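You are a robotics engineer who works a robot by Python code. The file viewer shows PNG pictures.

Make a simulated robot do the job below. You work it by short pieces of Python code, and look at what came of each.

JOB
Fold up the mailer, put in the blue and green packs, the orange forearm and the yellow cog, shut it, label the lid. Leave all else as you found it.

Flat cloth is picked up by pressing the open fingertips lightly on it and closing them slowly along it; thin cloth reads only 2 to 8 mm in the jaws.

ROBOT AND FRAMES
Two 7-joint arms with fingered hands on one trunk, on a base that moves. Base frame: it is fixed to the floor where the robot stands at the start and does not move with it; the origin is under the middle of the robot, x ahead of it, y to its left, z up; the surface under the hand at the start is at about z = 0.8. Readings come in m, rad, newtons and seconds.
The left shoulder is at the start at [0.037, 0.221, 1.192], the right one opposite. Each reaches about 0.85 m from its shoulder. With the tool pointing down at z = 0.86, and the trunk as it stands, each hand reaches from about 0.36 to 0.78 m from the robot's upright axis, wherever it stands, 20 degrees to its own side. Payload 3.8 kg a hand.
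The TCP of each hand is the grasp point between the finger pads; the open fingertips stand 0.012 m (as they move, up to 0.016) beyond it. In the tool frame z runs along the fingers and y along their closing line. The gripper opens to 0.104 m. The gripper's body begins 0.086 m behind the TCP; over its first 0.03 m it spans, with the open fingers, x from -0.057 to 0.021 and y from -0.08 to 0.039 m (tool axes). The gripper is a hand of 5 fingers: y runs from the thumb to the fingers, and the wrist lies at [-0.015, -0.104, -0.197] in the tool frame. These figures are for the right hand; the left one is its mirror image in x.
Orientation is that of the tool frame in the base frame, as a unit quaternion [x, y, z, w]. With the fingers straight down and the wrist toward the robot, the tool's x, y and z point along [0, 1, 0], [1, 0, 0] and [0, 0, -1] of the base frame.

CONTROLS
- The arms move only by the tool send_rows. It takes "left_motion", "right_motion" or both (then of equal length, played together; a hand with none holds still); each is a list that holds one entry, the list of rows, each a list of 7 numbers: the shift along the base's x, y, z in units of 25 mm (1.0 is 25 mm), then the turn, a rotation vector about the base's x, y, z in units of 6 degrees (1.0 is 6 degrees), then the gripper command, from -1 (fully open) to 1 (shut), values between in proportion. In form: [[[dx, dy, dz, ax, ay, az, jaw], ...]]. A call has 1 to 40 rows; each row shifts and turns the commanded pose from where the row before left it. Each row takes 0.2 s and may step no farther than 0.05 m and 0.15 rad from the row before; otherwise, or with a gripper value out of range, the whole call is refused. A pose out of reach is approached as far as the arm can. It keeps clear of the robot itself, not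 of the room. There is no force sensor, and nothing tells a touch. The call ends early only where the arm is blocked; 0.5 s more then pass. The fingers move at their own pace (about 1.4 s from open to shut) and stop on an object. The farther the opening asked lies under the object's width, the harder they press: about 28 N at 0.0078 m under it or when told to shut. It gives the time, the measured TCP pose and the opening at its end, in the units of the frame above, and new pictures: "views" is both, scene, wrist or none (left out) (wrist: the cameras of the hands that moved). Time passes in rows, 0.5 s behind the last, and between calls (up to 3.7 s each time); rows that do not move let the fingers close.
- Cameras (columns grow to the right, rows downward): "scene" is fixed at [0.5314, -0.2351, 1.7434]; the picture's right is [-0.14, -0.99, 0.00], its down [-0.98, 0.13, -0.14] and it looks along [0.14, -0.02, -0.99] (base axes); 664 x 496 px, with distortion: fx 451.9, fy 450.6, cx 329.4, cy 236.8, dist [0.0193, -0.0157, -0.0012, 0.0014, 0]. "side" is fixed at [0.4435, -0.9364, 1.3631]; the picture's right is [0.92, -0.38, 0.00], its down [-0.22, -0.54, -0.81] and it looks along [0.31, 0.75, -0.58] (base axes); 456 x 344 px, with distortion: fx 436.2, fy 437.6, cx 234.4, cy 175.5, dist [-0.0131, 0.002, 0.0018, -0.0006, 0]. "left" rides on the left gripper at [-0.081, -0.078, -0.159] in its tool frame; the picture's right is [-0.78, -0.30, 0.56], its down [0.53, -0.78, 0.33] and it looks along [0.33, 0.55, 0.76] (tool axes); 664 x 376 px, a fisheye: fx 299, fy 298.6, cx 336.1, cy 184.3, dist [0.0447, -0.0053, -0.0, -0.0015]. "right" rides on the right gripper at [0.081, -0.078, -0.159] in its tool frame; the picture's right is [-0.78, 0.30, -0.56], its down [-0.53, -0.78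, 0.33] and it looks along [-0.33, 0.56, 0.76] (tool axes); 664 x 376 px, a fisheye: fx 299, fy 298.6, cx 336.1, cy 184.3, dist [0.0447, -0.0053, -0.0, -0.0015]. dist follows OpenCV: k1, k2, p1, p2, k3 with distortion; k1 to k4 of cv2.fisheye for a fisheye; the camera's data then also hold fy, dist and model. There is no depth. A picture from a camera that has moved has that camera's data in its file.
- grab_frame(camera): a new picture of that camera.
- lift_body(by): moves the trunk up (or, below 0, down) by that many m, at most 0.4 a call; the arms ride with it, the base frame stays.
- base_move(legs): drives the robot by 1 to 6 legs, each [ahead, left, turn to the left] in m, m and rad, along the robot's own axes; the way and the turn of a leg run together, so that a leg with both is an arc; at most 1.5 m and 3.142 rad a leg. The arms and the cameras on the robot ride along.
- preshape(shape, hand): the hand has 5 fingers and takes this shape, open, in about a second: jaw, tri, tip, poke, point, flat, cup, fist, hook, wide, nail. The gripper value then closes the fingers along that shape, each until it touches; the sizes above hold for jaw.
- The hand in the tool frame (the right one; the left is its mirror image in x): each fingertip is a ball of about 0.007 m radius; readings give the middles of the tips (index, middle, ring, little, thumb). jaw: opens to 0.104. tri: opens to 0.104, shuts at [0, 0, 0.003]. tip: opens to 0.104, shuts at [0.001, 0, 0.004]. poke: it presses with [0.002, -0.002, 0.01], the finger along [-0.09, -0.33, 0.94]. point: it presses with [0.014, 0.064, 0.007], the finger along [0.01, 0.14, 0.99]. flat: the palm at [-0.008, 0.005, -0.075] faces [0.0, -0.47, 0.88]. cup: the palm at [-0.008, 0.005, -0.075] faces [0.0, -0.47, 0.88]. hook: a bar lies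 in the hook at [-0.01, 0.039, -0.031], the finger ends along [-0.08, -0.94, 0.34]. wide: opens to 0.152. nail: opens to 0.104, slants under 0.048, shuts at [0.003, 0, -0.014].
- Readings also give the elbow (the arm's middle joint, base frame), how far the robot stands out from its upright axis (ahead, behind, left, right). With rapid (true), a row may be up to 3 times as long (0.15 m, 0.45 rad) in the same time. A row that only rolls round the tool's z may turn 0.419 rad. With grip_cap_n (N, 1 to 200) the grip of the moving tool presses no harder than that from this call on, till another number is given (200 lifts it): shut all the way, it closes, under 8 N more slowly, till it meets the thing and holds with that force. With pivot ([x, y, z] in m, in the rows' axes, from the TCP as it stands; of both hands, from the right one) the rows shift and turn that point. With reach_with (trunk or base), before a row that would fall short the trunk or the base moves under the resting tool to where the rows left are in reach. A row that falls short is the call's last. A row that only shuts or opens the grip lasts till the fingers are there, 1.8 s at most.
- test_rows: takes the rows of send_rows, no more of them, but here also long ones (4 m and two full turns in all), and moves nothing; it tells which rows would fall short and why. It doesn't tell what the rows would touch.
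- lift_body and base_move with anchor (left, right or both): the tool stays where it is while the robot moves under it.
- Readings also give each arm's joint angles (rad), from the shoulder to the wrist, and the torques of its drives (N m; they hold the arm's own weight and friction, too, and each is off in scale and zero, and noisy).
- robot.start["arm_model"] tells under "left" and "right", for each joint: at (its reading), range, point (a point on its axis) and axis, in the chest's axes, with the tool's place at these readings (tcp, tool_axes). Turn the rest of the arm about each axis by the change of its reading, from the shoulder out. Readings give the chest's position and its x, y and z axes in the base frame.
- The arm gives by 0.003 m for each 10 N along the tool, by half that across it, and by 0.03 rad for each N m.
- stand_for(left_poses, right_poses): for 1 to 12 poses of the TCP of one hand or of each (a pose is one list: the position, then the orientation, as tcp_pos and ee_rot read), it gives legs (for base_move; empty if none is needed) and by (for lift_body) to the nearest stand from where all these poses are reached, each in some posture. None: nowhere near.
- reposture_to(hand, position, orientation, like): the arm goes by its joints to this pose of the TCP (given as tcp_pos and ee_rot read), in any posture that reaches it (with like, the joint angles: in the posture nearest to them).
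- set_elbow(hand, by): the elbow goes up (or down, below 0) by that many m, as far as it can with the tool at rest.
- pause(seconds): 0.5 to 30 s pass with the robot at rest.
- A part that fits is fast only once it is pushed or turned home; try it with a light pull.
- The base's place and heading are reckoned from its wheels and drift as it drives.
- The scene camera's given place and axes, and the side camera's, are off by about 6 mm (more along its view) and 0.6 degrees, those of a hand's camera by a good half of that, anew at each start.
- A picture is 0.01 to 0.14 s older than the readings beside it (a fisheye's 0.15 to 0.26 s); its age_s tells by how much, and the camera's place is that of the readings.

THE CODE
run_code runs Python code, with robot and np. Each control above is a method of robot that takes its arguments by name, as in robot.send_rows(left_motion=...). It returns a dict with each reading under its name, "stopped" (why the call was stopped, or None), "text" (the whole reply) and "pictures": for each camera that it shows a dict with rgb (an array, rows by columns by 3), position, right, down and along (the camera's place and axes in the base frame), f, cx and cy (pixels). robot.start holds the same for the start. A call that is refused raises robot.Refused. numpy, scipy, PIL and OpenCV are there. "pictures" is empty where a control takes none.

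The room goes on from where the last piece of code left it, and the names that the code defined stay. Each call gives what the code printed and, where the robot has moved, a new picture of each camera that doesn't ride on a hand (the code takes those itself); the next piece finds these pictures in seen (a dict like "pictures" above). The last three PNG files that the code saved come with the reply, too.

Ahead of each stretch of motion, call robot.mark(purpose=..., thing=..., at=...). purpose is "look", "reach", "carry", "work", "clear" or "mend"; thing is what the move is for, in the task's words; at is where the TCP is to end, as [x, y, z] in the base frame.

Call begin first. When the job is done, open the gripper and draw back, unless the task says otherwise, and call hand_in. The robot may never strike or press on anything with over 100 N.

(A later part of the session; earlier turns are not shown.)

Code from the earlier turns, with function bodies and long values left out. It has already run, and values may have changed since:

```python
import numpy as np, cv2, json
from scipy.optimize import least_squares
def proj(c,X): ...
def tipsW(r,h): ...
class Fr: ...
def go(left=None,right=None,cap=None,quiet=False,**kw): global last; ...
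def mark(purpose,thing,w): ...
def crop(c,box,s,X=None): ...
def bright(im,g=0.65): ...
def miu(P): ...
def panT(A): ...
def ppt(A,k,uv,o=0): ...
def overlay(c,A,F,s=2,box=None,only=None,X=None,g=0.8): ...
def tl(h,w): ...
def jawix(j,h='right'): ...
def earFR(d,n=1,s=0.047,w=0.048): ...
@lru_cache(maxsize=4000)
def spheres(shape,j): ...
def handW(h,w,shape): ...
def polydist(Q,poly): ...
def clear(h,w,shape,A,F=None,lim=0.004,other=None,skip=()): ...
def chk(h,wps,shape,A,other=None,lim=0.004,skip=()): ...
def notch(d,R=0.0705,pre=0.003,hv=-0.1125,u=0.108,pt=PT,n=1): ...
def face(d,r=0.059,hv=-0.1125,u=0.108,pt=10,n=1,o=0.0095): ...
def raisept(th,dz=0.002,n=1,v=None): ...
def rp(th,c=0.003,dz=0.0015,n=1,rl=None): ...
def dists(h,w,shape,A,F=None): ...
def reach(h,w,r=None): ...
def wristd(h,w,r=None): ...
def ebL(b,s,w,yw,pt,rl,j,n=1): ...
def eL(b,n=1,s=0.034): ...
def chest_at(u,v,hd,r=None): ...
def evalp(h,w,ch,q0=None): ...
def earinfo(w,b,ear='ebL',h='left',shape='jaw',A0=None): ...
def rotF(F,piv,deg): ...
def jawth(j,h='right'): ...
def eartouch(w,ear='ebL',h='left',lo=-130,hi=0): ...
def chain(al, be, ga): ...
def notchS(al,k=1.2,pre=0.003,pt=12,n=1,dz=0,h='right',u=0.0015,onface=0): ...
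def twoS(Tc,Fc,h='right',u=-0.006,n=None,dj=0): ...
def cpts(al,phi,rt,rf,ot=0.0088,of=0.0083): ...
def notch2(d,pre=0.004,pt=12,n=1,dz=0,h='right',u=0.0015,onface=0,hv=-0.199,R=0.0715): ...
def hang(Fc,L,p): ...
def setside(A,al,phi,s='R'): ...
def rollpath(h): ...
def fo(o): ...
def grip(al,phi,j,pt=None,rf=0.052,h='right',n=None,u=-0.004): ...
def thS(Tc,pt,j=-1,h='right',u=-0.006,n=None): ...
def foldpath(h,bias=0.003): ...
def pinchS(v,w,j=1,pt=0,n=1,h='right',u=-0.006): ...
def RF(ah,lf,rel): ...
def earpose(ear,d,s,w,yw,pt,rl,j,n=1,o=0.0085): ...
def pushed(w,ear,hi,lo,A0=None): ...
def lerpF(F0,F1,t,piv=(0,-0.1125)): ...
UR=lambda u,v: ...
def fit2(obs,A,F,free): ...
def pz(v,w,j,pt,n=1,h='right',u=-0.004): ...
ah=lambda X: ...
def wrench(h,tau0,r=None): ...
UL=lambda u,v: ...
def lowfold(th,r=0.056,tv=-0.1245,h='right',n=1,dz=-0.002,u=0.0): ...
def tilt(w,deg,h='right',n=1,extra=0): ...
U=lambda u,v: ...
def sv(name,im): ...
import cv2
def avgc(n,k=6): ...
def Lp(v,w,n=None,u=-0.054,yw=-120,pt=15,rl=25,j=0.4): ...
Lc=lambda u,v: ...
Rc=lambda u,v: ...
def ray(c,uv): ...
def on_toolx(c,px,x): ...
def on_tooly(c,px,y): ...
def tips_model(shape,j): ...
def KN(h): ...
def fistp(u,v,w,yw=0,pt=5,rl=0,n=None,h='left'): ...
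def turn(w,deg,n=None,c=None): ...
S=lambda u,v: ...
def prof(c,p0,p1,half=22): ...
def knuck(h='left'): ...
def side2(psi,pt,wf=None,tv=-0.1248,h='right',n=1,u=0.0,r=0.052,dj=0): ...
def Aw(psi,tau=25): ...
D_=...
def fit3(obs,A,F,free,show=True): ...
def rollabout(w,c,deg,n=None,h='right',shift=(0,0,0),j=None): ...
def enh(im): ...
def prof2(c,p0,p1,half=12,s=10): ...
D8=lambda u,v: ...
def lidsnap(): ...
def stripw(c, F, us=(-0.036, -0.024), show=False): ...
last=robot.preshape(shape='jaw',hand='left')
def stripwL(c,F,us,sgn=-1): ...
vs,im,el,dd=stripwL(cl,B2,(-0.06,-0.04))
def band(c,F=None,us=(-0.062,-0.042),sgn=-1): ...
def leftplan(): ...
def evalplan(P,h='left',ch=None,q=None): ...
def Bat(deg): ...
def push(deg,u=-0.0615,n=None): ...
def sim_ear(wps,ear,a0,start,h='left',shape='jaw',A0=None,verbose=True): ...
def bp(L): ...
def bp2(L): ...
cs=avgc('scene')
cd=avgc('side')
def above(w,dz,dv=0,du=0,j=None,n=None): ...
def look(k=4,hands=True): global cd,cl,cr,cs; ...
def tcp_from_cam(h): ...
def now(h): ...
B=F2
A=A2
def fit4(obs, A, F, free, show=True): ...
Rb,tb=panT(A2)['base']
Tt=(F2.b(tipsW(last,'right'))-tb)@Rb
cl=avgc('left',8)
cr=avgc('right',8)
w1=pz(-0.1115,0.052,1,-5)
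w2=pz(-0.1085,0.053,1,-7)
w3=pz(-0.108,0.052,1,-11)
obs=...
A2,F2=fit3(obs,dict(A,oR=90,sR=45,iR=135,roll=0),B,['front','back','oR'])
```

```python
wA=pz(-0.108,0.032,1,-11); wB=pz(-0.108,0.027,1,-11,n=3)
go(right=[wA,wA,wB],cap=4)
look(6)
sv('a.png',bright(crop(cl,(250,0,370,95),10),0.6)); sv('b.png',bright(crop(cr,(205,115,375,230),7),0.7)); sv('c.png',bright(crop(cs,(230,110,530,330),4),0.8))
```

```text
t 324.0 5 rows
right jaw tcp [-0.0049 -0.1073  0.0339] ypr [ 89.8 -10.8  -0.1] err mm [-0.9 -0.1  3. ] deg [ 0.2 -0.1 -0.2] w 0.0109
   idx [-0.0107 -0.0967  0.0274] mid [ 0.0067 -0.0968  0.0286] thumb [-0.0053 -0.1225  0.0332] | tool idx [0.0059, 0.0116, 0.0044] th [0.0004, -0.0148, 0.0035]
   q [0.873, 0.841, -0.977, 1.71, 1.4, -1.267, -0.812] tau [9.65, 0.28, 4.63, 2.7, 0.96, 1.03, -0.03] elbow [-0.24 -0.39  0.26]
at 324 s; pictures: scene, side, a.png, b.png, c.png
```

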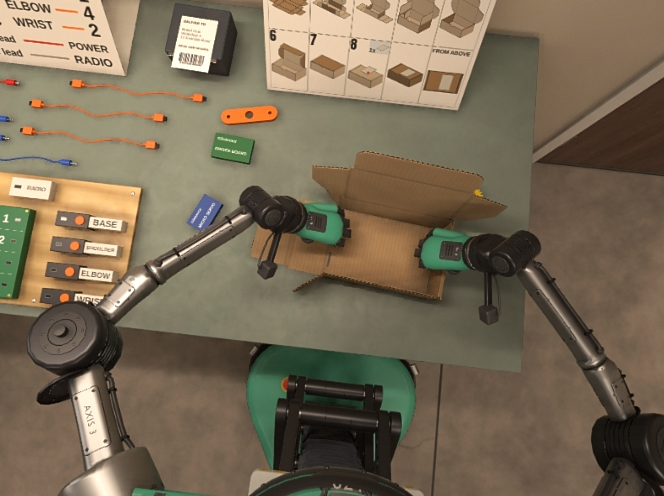

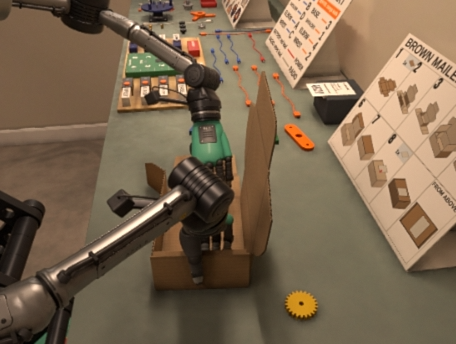

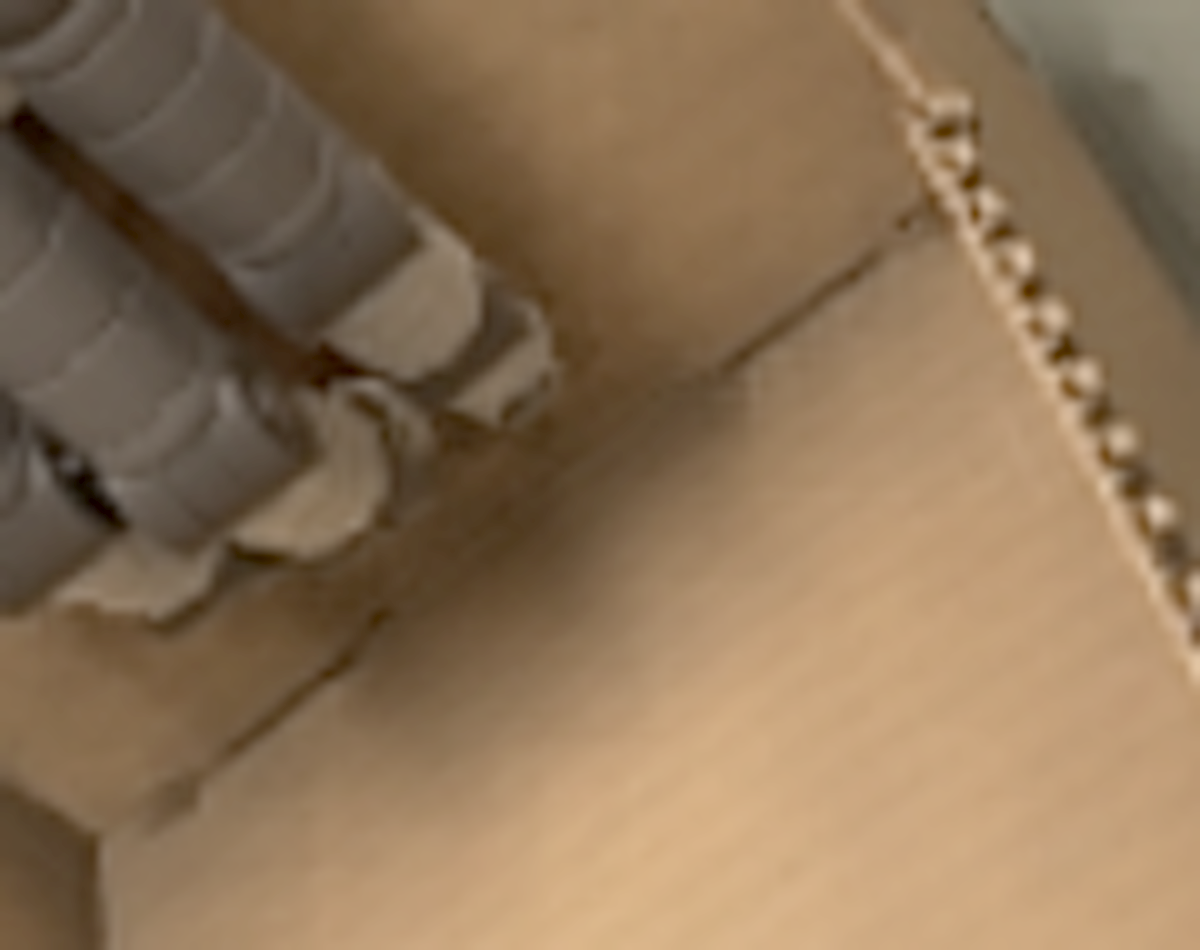

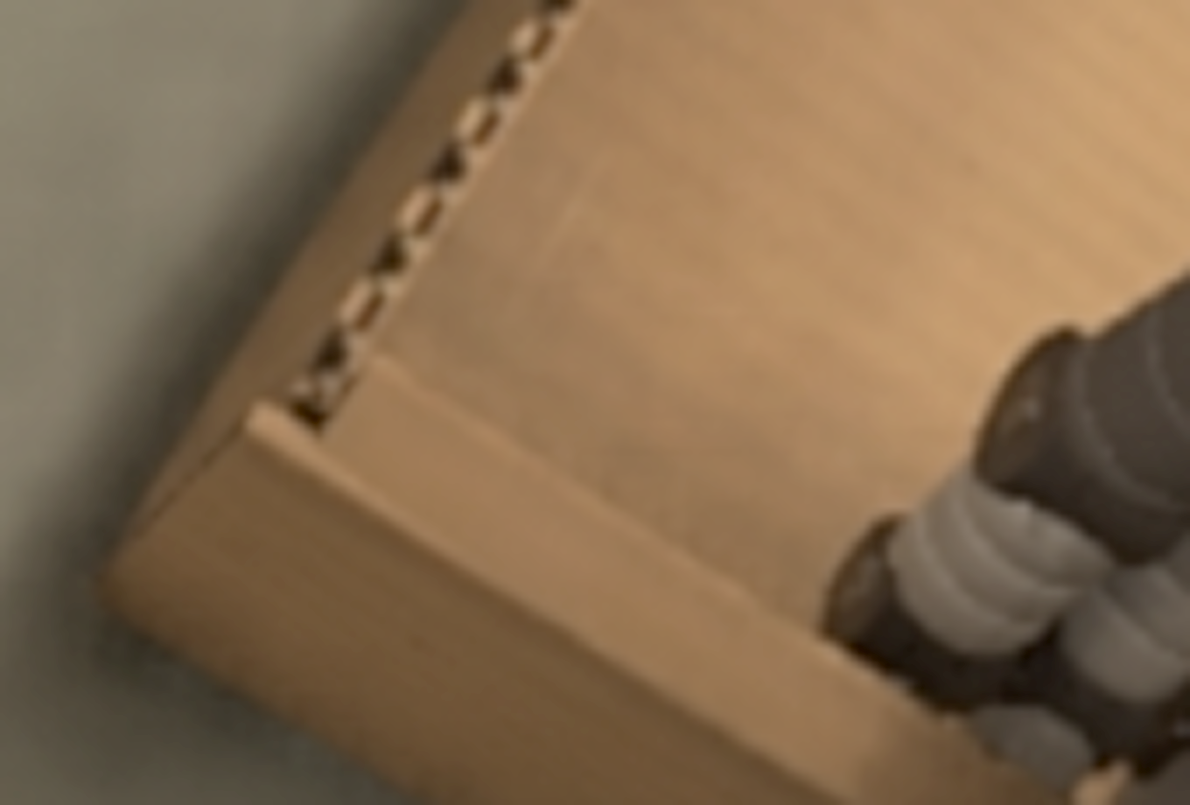

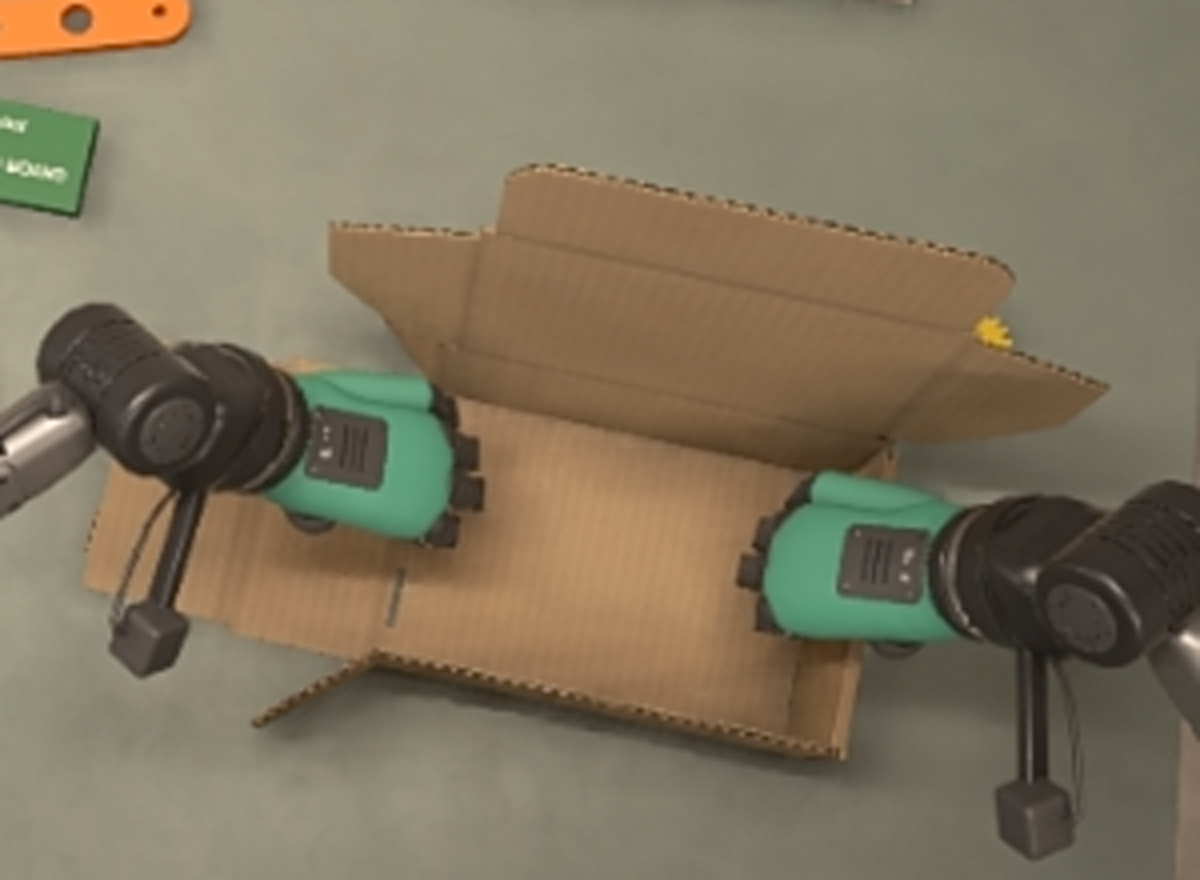

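```python
B=Fr(np.array([0.6160,-0.3621]),np.radians(-19.85))
wH=pz(-0.1110,0.060,1,-3)
mark('work','mailer: square the walls and clamp the right ears',wH)
go(right=[pz(-0.1095,0.031,0.70,-10),pz(-0.1105,0.042,0.70,-7),pz(-0.111,0.053,0.70,-4),pz(-0.111,0.059,0.85,-3),dict(wH,n=3),tilt(wH,2.6),tilt(wH,5.2),tilt(wH,7.8),tilt(wH,7.8)],cap=4.5)
look(3)
obs0=None
```

```text
t 327.1 11 rows
right jaw tcp [-0.0039 -0.1007  0.0921] ypr [ 90.1 -10.6   0.1] err mm [ 0.1 -0.7 -2.1] deg [0.2 0.1 0.1] w 0.009
   idx [-0.0096 -0.0907  0.0863] mid [ 0.0062 -0.0907  0.0868] thumb [-0.0038 -0.1139  0.09  ] | tool idx [0.0056, 0.0109, 0.0039] th [-0.0001, -0.0126, 0.0045]
   q [0.951, 0.848, -0.932, 1.775, 1.45, -1.372, -0.738] tau [13.14, 2.58, 7.99, 2.47, 0.74, 1.02, -0.06] elbow [-0.22 -0.39  0.27]
at 327 s; pictures: scene, side, a.png, b.png, c.png
```

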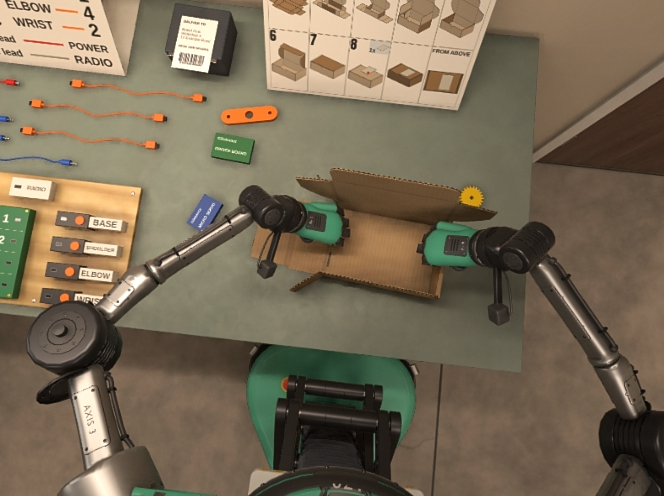

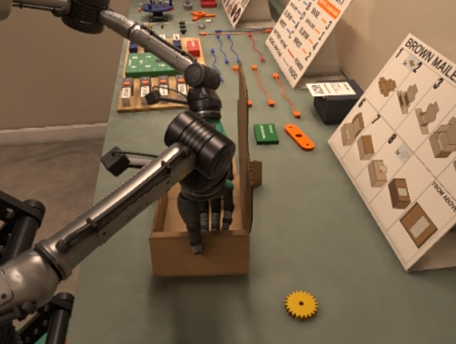

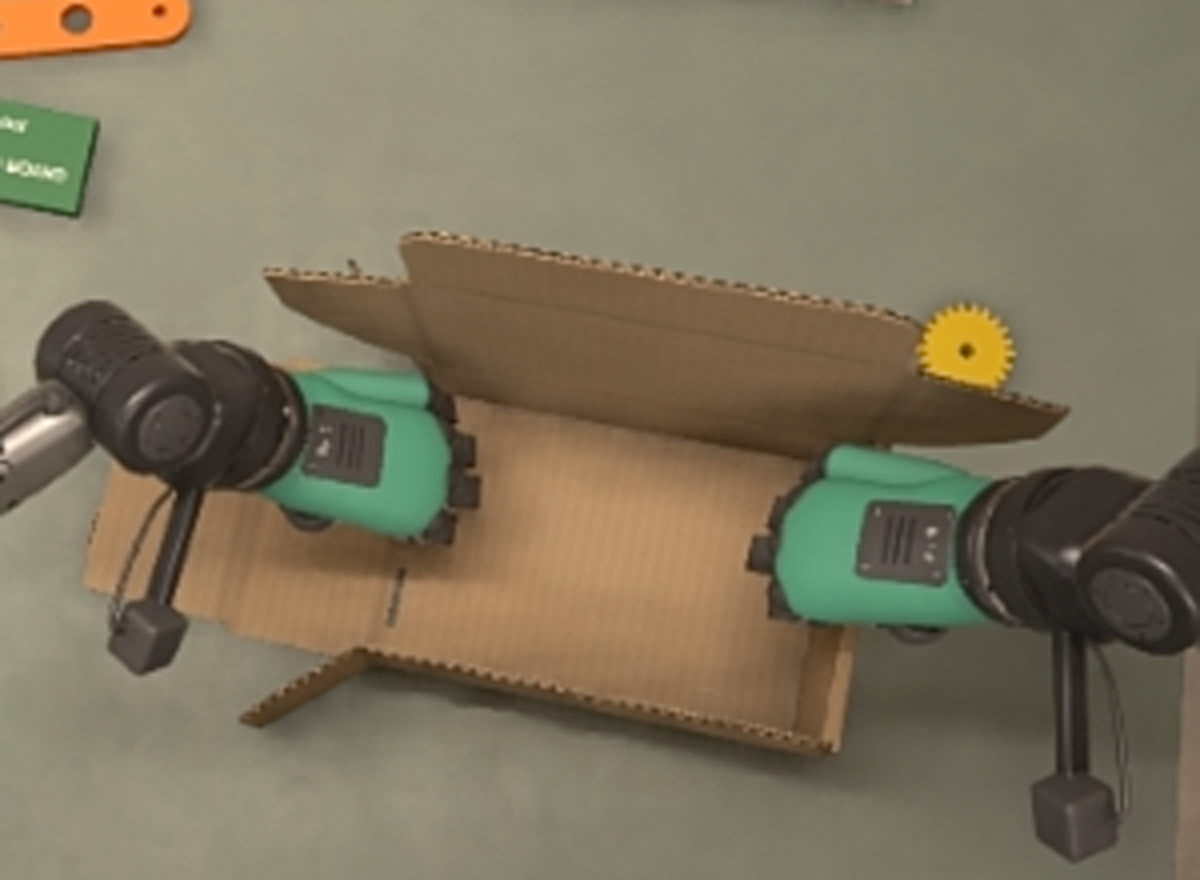

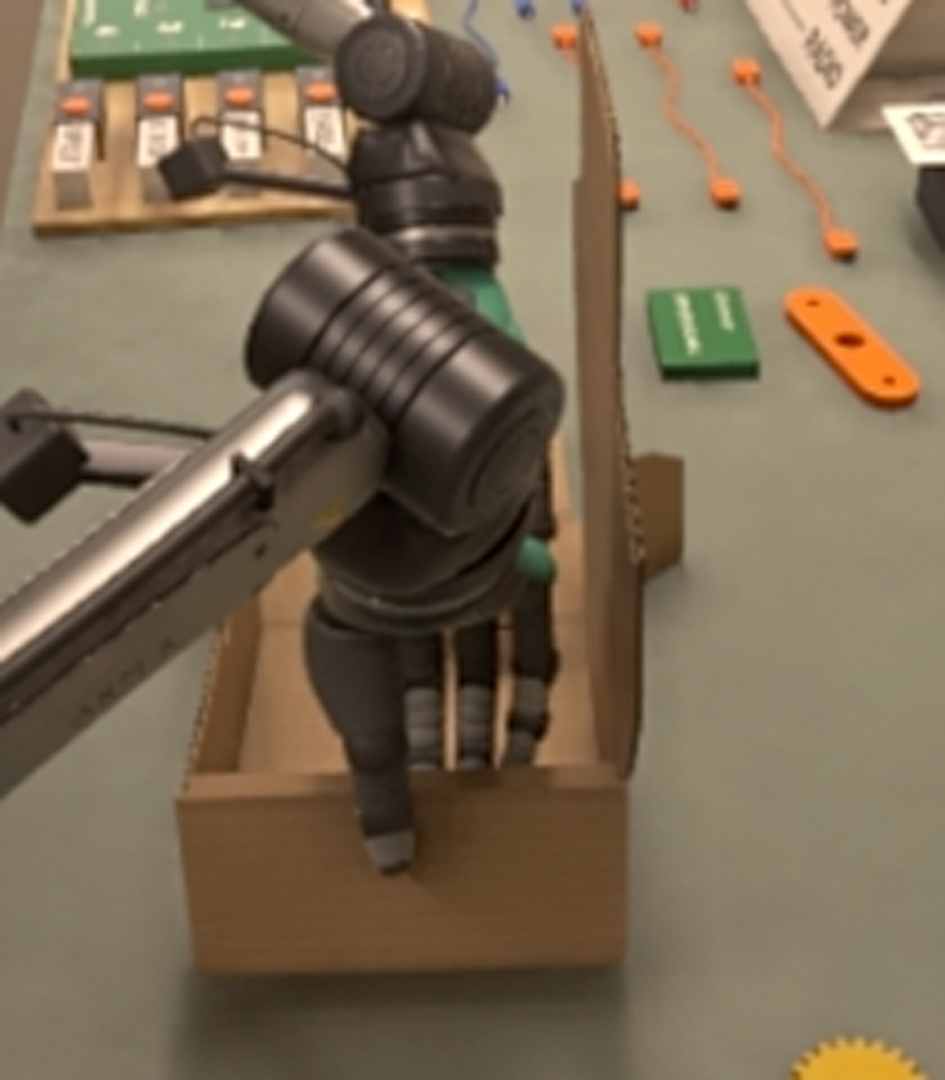

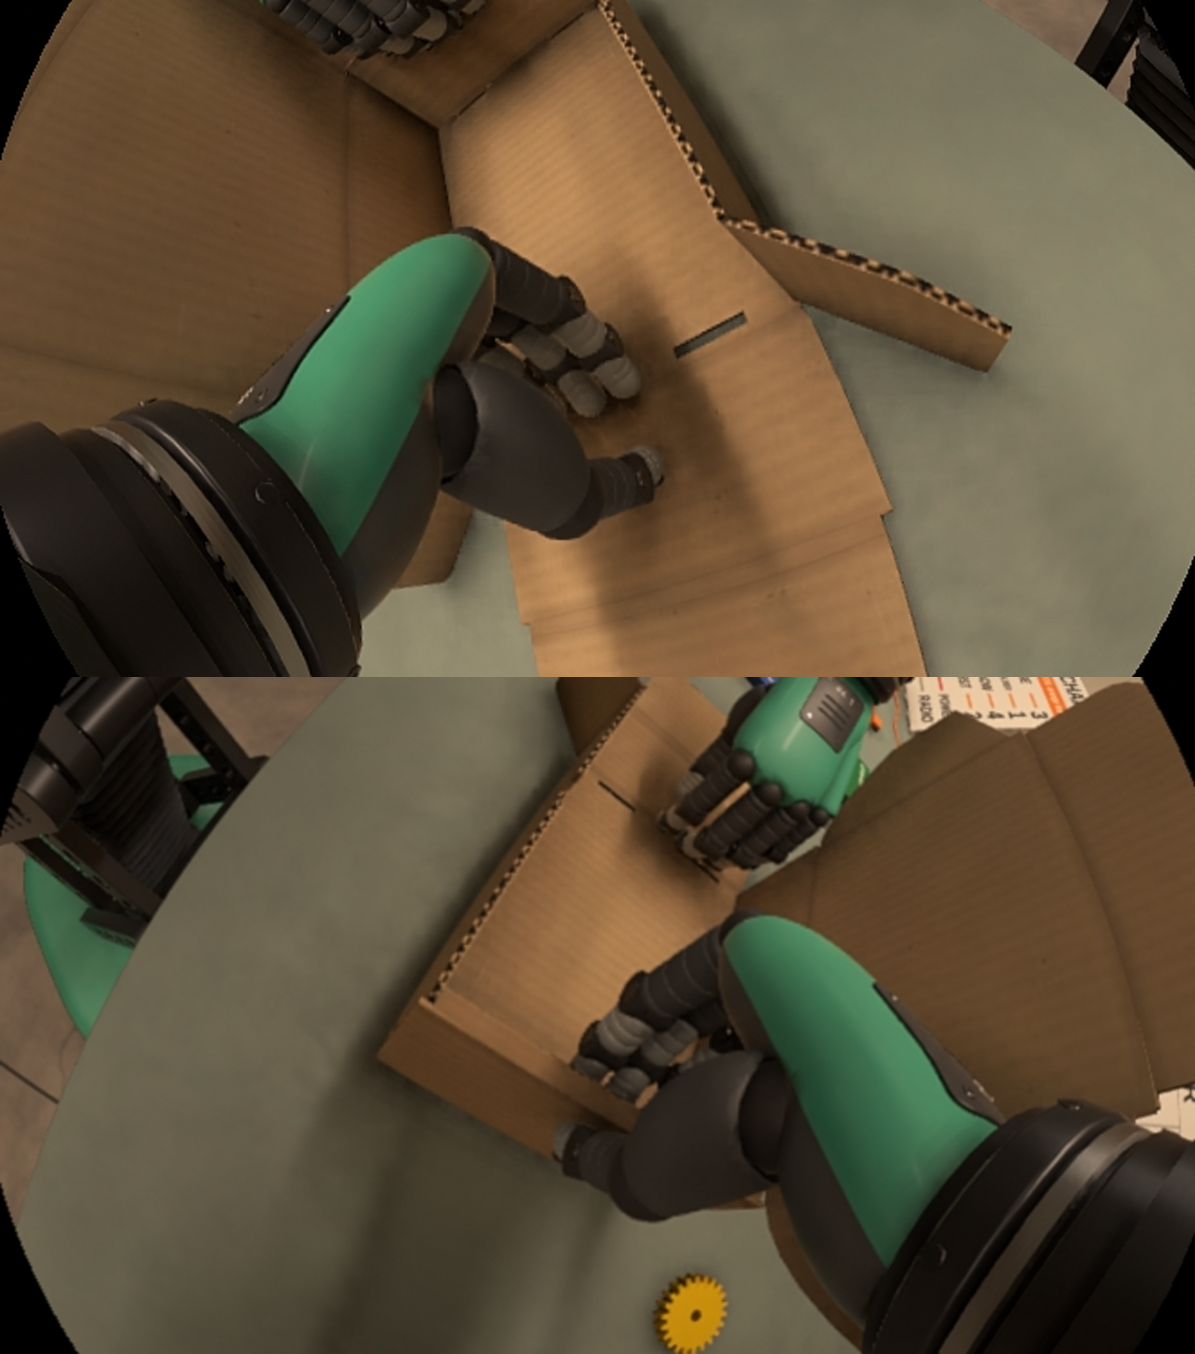

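```python
cl=avgc('left',8); cr=avgc('right',8); cd=avgc('side',8)
obs=[(cs,'base',(-0.0395,0.109),S(396,597)),(cs,'front',(-0.149,0.1125),S(358,650)),(cs,'front',(-0.149,-0.1125),S(828,746)),(cs,'oR',(-0.0755,-0.191),S(838,751)),
(cd,'oR',(0.0755,-0.1165),D_(624,963)),(cd,'oR',(-0.0755,-0.1165),D_(196,974)),(cd,'oR',(0.0755,-0.191),D_(628,788)),(cd,'oR',(-0.0755,-0.191),D_(176,801)),(cs,'tuck',(0.293,0.1),S(410,284)),(cs,'dR',(0.2645,-0.17),S(1070,411)),(cs,'dL',(0.2645,0.17),S(264,271)),
(cr,'oR',(-0.0755,-0.1165),Rc(378,1057)),(cr,'oR',(-0.0755,-0.191),Rc(421,1000))]
A2,F2=fit4(obs,dict(A,oR=90,sR=45,iR=135,roll=-6),B,['front','back','oR','roll'])
print(B.b(np.r_[F2.cen,0.799]))
Rb,tb=panT(A2)['base']; Tt=(F2.b(tipsW(last,'right'))-tb)@Rb; print(Tt)
sv('a.png',bright(crop(cl,(230,0,350,90),10),0.6)); sv('b.png',bright(crop(cr,(205,135,375,250),7),0.7)); sv('c.png',bright(crop(cd,(140,220,260,285),10),0.7))
```

```text
cen [ 0.6161 -0.3615] yaw -19.82 {'front': 88.9, 'back': 91.1, 'oR': 90.7, 'roll': -7.3} res [ 0.5 -0.  -0.4 -0.3  0.1  0.2 -0.8 -0.5  1.2 -0.5  0.6  0.4  0.9 -0.4  0.5 -0.2  0.3 -0.7 -0.4  0.5 -0.5  0.2 -0.8 -0.2 -0.7  0. ]
[-0.0001  0.0006  0.    ]
[[-0.0095 -0.0995  0.058 ]
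 [ 0.0063 -0.0996  0.0586]
 [ 0.0228 -0.1013  0.0619]
 [ 0.0395 -0.1009  0.0752]
 [-0.0038 -0.123   0.0588]]
at 327 s; pictures: a.png, b.png, c.png
```

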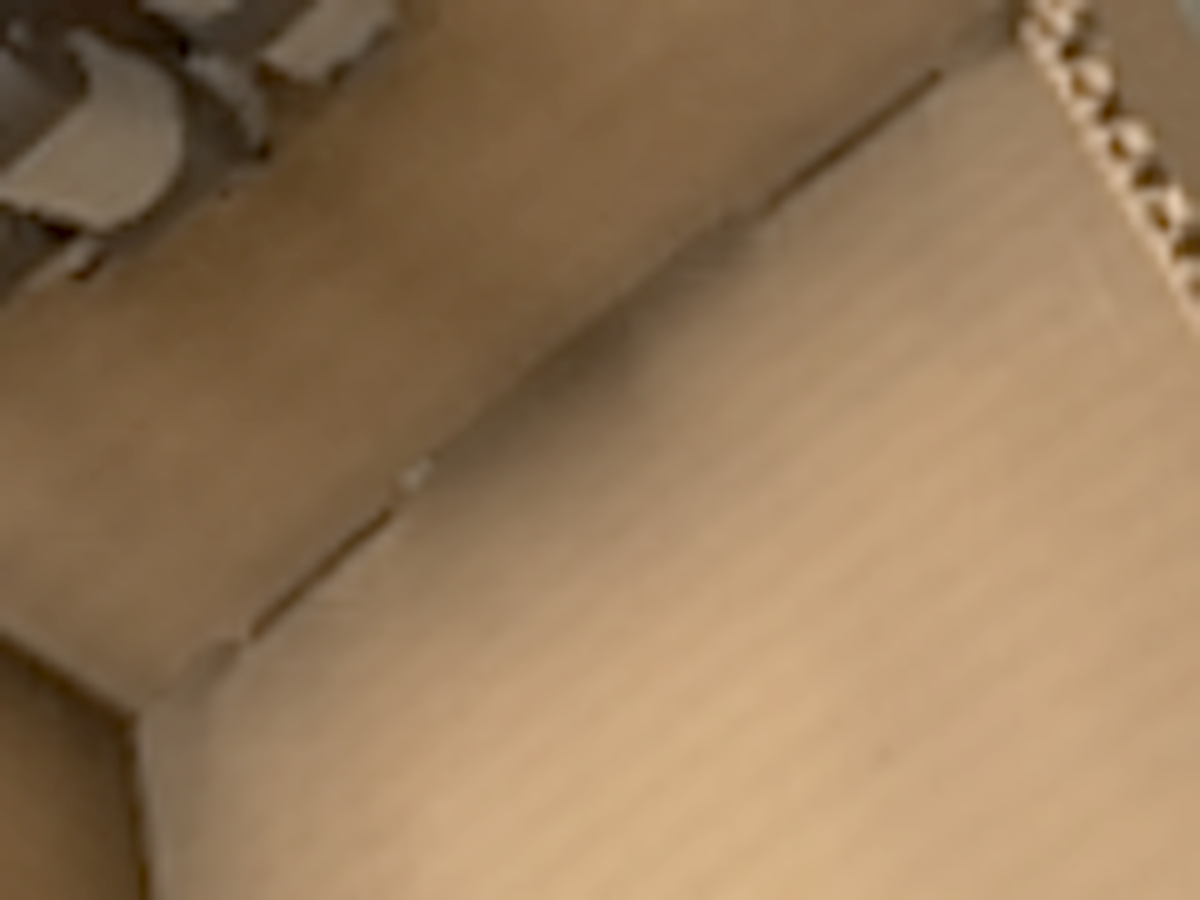

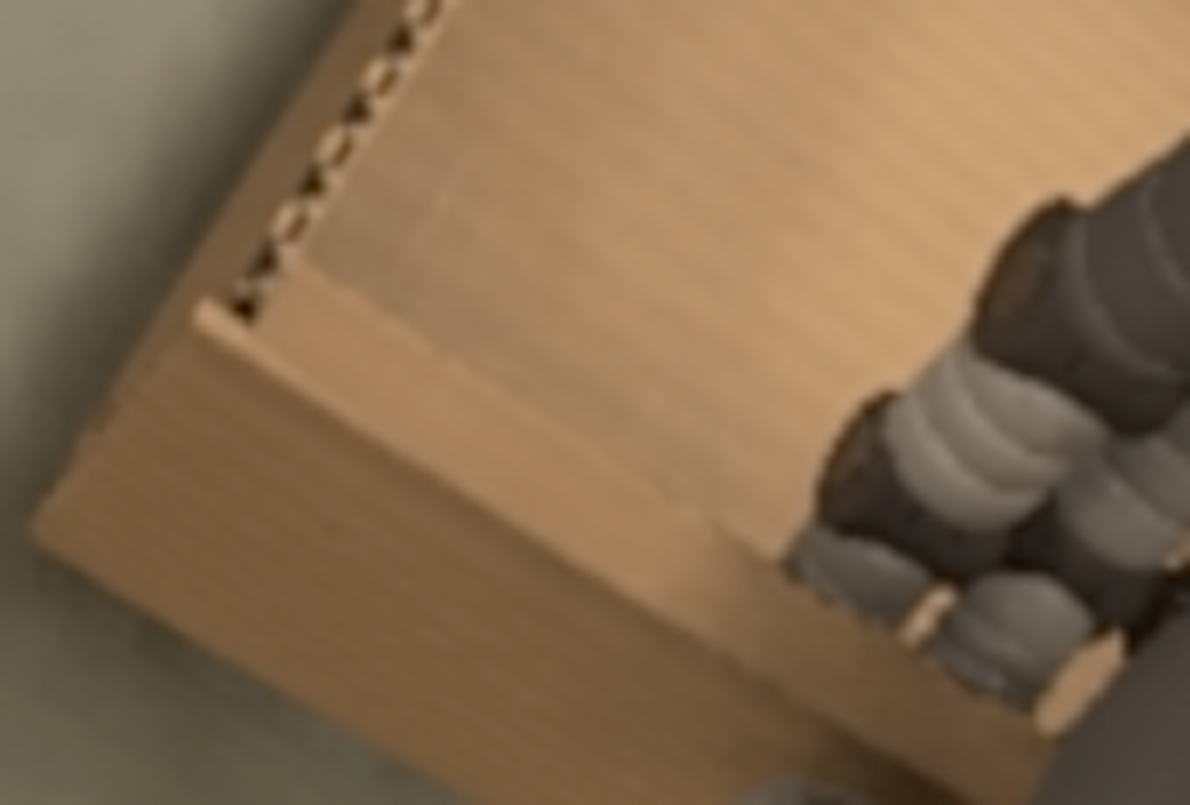

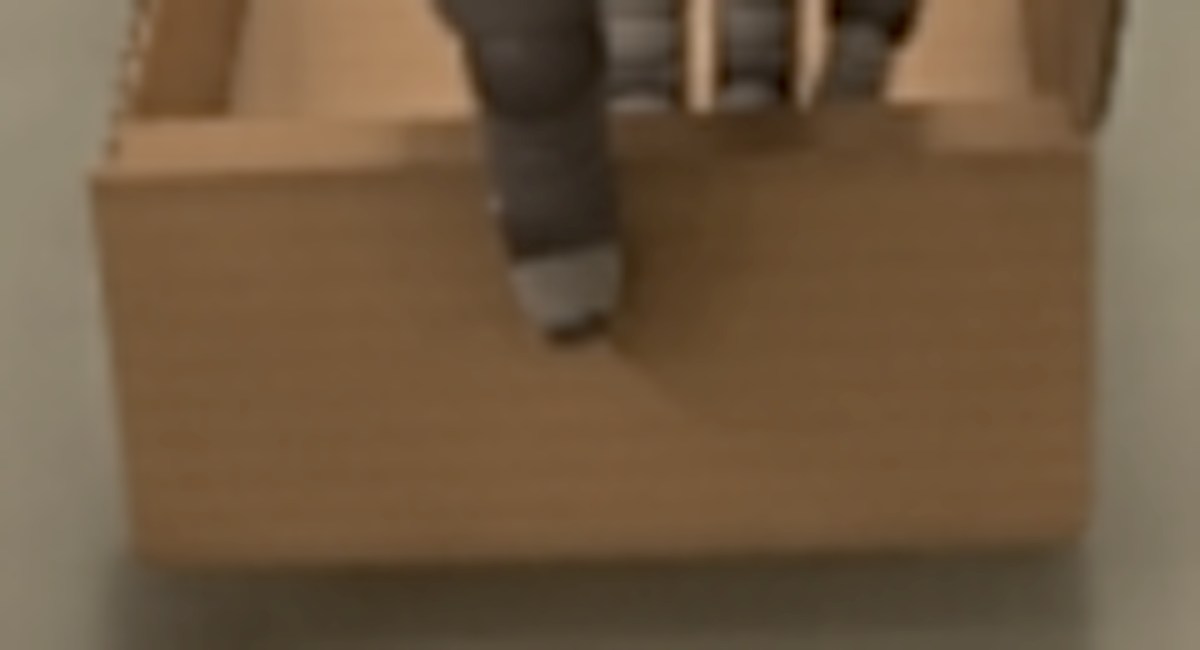

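```python
wH=pz(-0.1110,0.0608,1,-3)
go(right=[tilt(wH,7.6),tilt(wH,7.6),tilt(wH,5),tilt(wH,2.4),tilt(wH,0.6),dict(wH,n=1)],cap=13)
look(6)
sv('a.png',bright(crop(cl,(250,0,370,95),10),0.6)); sv('b.png',bright(crop(cd,(140,230,260,295),10),0.7)); sv('c.png',bright(crop(cs,(230,110,530,330),4),0.8))
```

```text
t 328.8 6 rows
right jaw tcp [-0.0043 -0.1127  0.0644] ypr [90.1 -2.7  0.2] err mm [-0.3 -2.  -0.4] deg [0.3 0.2 0.1] w 0.0061
   idx [-0.0107 -0.105   0.0604] mid [ 0.0064 -0.1033  0.0607] thumb [-0.0044 -0.1237  0.0622] | tool idx [0.0064, 0.0079, 0.0037] th [0.0002, -0.0108, 0.0027]
   q [0.827, 0.906, -0.874, 1.737, 1.559, -1.239, -0.901] tau [10.91, 1.64, 5.92, 3.02, 1.26, 1.08, 0.03] elbow [-0.25 -0.41  0.26]
at 329 s; pictures: scene, side, a.png, b.png, c.png
```

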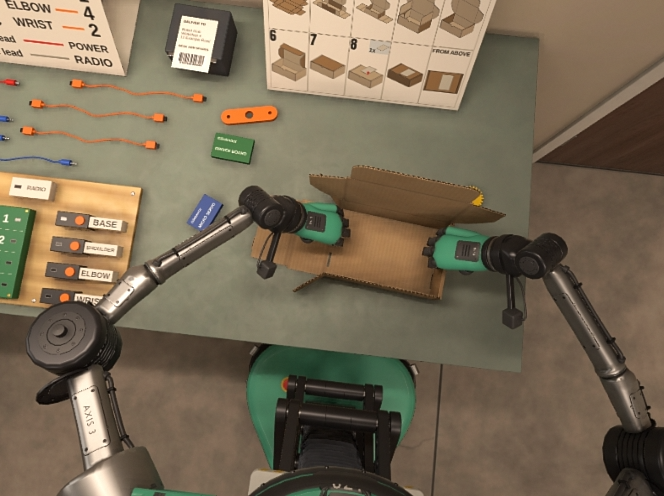

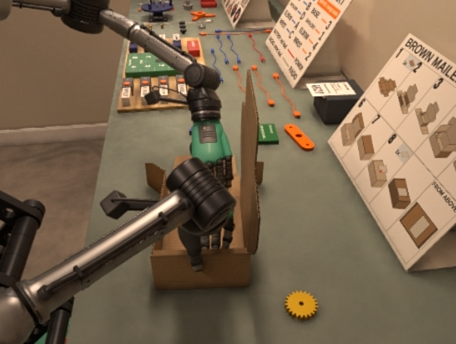

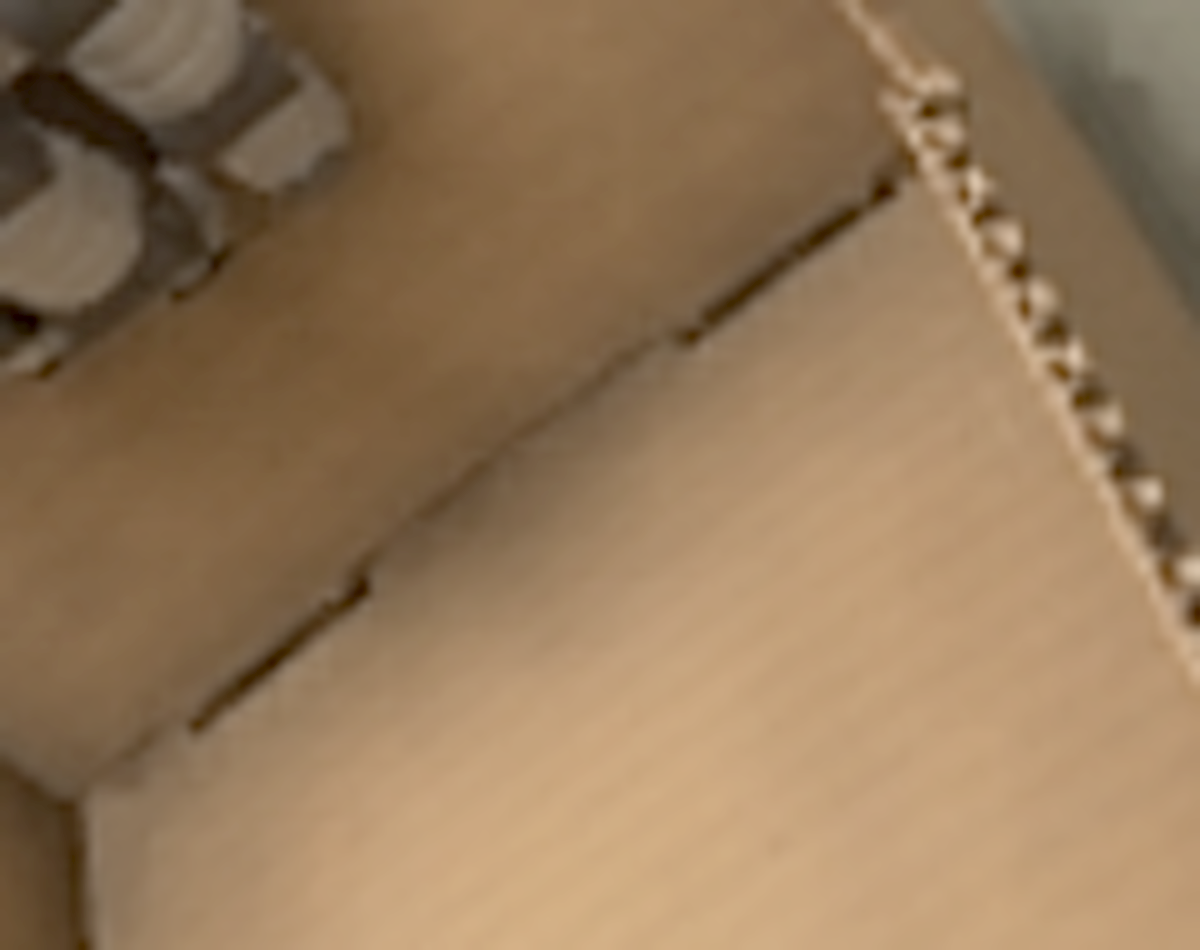

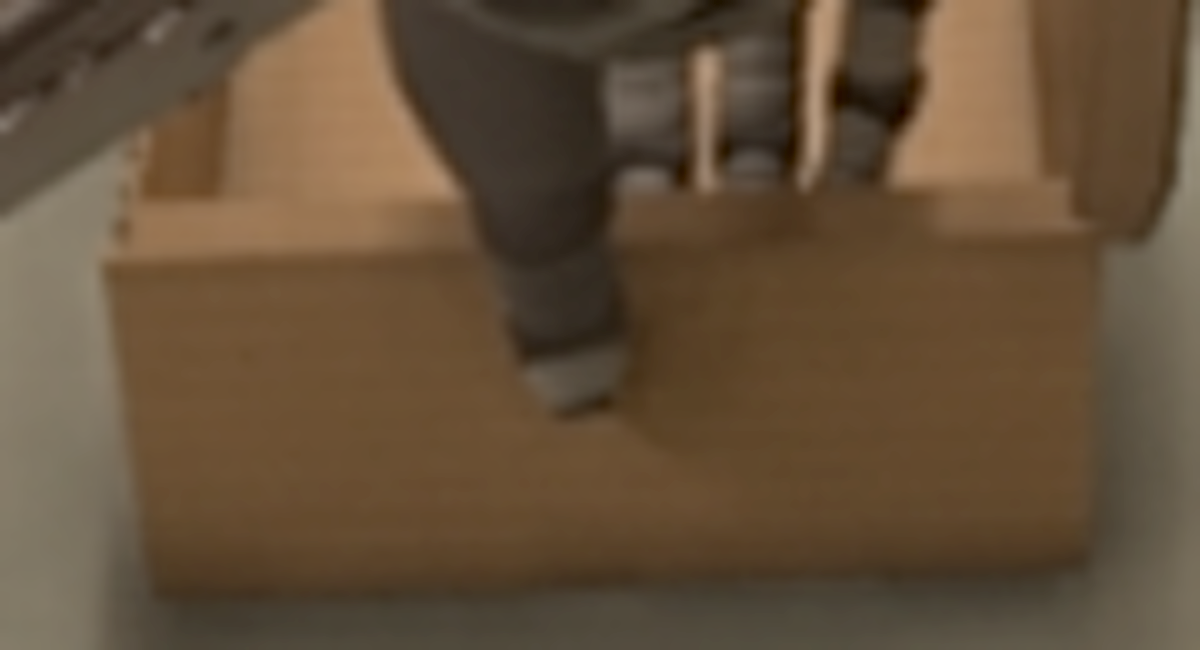

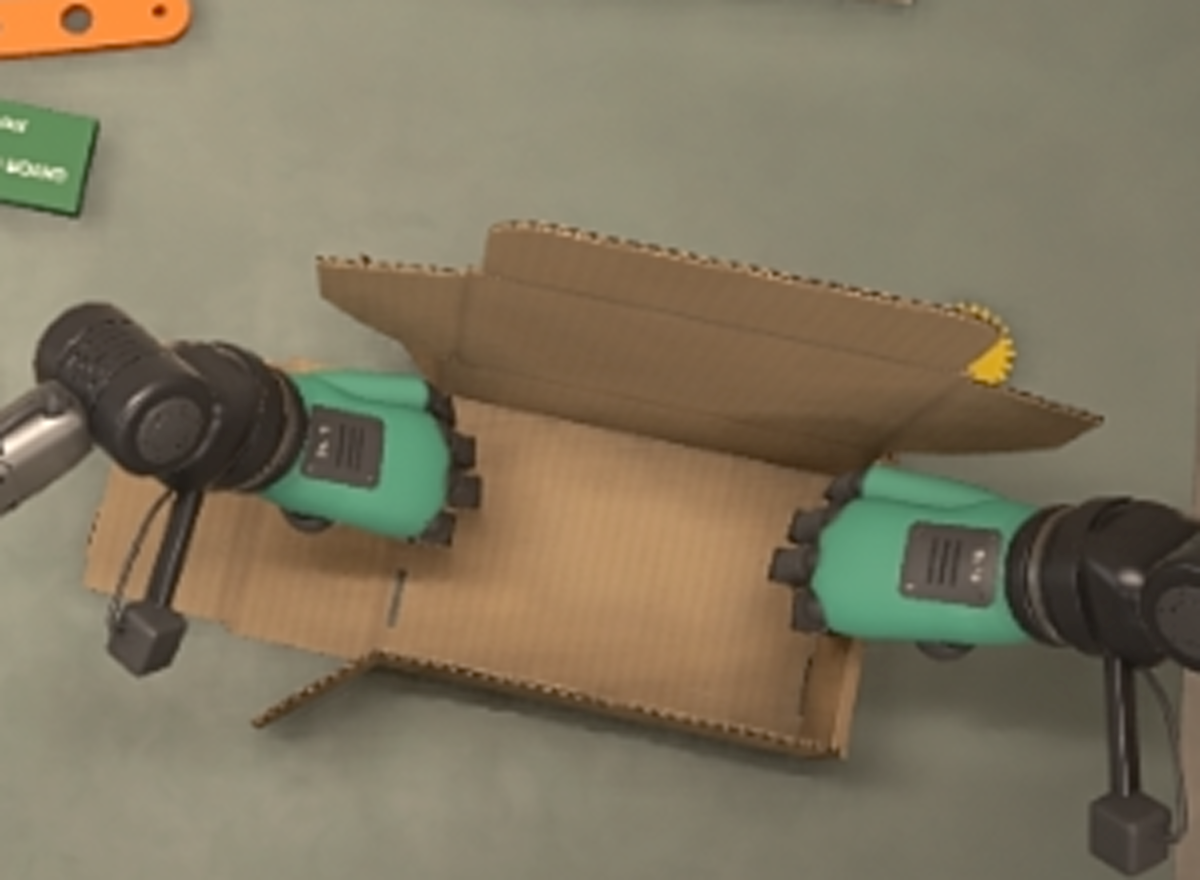

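```python
cs=avgc('scene',16)
from scipy.ndimage import map_coordinates
def vprof(c,us,vs,w=0.0025,F=None):
    F=F or B; U,V=np.meshgrid(np.linspace(*us,15),vs); X=np.stack([U.ravel(),V.ravel(),np.full(U.size,w)],1); uv=proj(c,F.w(X))
    return np.stack([map_coordinates(c['rgb'][:,:,k].astype(float),[uv[:,1],uv[:,0]],order=3).reshape(U.shape).mean(1) for k in range(3)],1)
import matplotlib; matplotlib.use('Agg'); import matplotlib.pyplot as plt
fig,ax=plt.subplots(2,2,figsize=(12,8))
vs=np.arange(0.097,0.125,0.0002)
for k,c in enumerate((cs,cl)):
    for j,s in enumerate((1,-1)):
        p=vprof(c,(-0.049,-0.030),s*vs); q=(vprof(c,(-0.063,-0.058),s*vs))
        ax[k,j].plot(vs*1000,p[:,0],'r',vs*1000,q[:,0],'r:',vs*1000,p[:,1],'g',vs*1000,q[:,1],'g:'); ax[k,j].grid(); ax[k,j].set_title(('scene','leftcam')[k]+(' left slot',' right slot')[j])
plt.tight_layout(); plt.savefig('a.png',dpi=90)
print(B.b(cs['position']) if 'position' in cs else cs.keys(),B.b(cl['position']))
```

```text
Traceback (most recent call last):
  File "code214", line 6, in <module>
    import matplotlib; matplotlib.use('Agg'); import matplotlib.pyplot as plt
    ^^^^^^^^^^^^^^^^^
ModuleNotFoundError: No module named 'matplotlib'
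at 329 s; pictures: none, as the robot has not moved
```

```python
def plotc(curves,x,size=(600,400),yl=(20,200)):
    im=np.full((size[1],size[0],3),255,np.uint8)
    X=lambda v:((v-x[0])/(x[-1]-x[0])*(size[0]-1)); Y=lambda v:(size[1]-1-(v-yl[0])/(yl[1]-yl[0])*(size[1]-1))
    for t in np.arange(np.ceil(x[0]),x[-1],1):
        cv2.line(im,(int(X(t)),0),(int(X(t)),size[1]),(200,200,200) if t%5 else (120,120,120),1)
        if t%5==0: cv2.putText(im,str(int(t)),(int(X(t))+2,14),0,0.45,(0,0,0))
    for y,col in curves: cv2.polylines(im,[np.round(np.stack([X(x),Y(y)],1)*4).astype(np.int32)],False,col,1,cv2.LINE_AA,2)
    return im
vs=np.arange(0.097,0.125,0.0002); rows=[]
for c in (cs,cl):
    r=[]
    for s in (1,-1):
        p=vprof(c,(-0.049,-0.030),s*vs); q=vprof(c,(-0.061,-0.057),s*vs)
        r.append(plotc([(p[:,0],(255,0,0)),(q[:,0],(255,160,160)),(p[:,2],(0,0,255)),(q[:,2],(160,160,255))],vs*1000))
    rows.append(np.hstack(r))
sv('a.png',np.vstack(rows)); print(list(cs.keys()))
print([B.b(c['position'] if 'position' in c else c['p']) for c in (cs,cl)])
```

```text
['position', 'right', 'down', 'along', 'f', 'cx', 'cy', 'fy', 'dist', 'model', 'age_s', 'rgb']
[array([-0.1265,  0.0944,  0.9459]), array([-0.089 ,  0.2024,  0.175 ])]
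at 329 s; pictures: a.png
```

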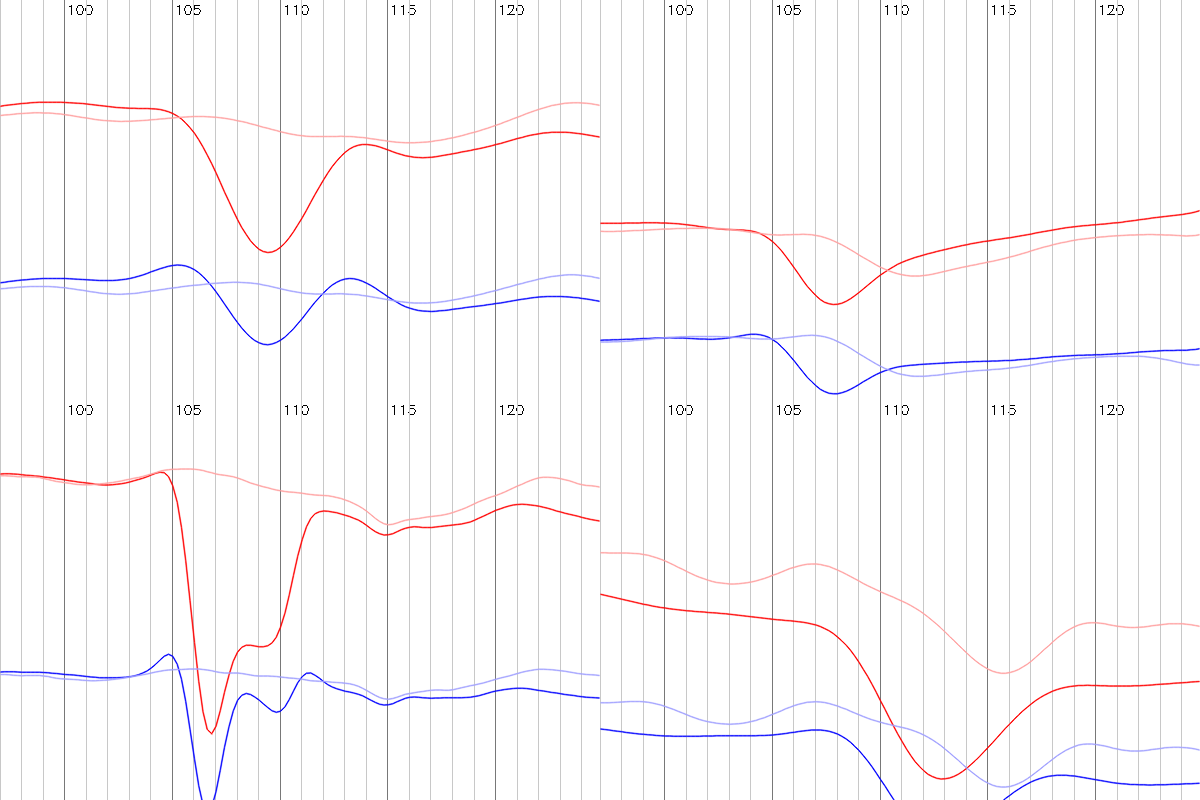

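```python
def slotplot(name='a.png',s=-1,F=None,cams=None):
    vs=np.arange(0.097,0.125,0.0002); r=[]
    for c in cams or (cs,cl):
        p=vprof(c,(-0.049,-0.030),s*vs,F=F); q=vprof(c,(-0.061,-0.057),s*vs,F=F)
        r.append(plotc([(p[:,0],(255,0,0)),(q[:,0],(255,160,160)),(p[:,2],(0,0,255)),(q[:,2],(160,160,255))],vs*1000))
    sv(name,np.hstack(r))
go(right=[dict(pz(-0.1113,0.0608,1,-3),n=3)],cap=7)
cs=avgc('scene',16); cl=avgc('left',8); cd=avgc('side',6)
slotplot(); sv('b.png',bright(crop(cl,(250,0,370,95),10),0.6)); sv('c.png',bright(crop(cs,(230,110,530,330),4),0.8))
```

```text
t 329.9 3 rows
right jaw tcp [-0.0046 -0.1099  0.0637] ypr [90.2 -2.8  0.1] err mm [-0.6  1.2 -1.1] deg [0.2 0.1 0.2] w 0.0069
   idx [-0.0114 -0.1008  0.0589] mid [ 0.0061 -0.1004  0.06  ] thumb [-0.0047 -0.1208  0.0615] | tool idx [0.0068, 0.0093, 0.0044] th [0.0002, -0.0108, 0.0027]
   q [0.826, 0.906, -0.874, 1.737, 1.559, -1.237, -0.902] tau [11.31, 3.88, 6.41, 3.06, 1.17, 0.78, 0.02] elbow [-0.25 -0.41  0.26]
at 330 s; pictures: scene, side, a.png, b.png, c.png
```

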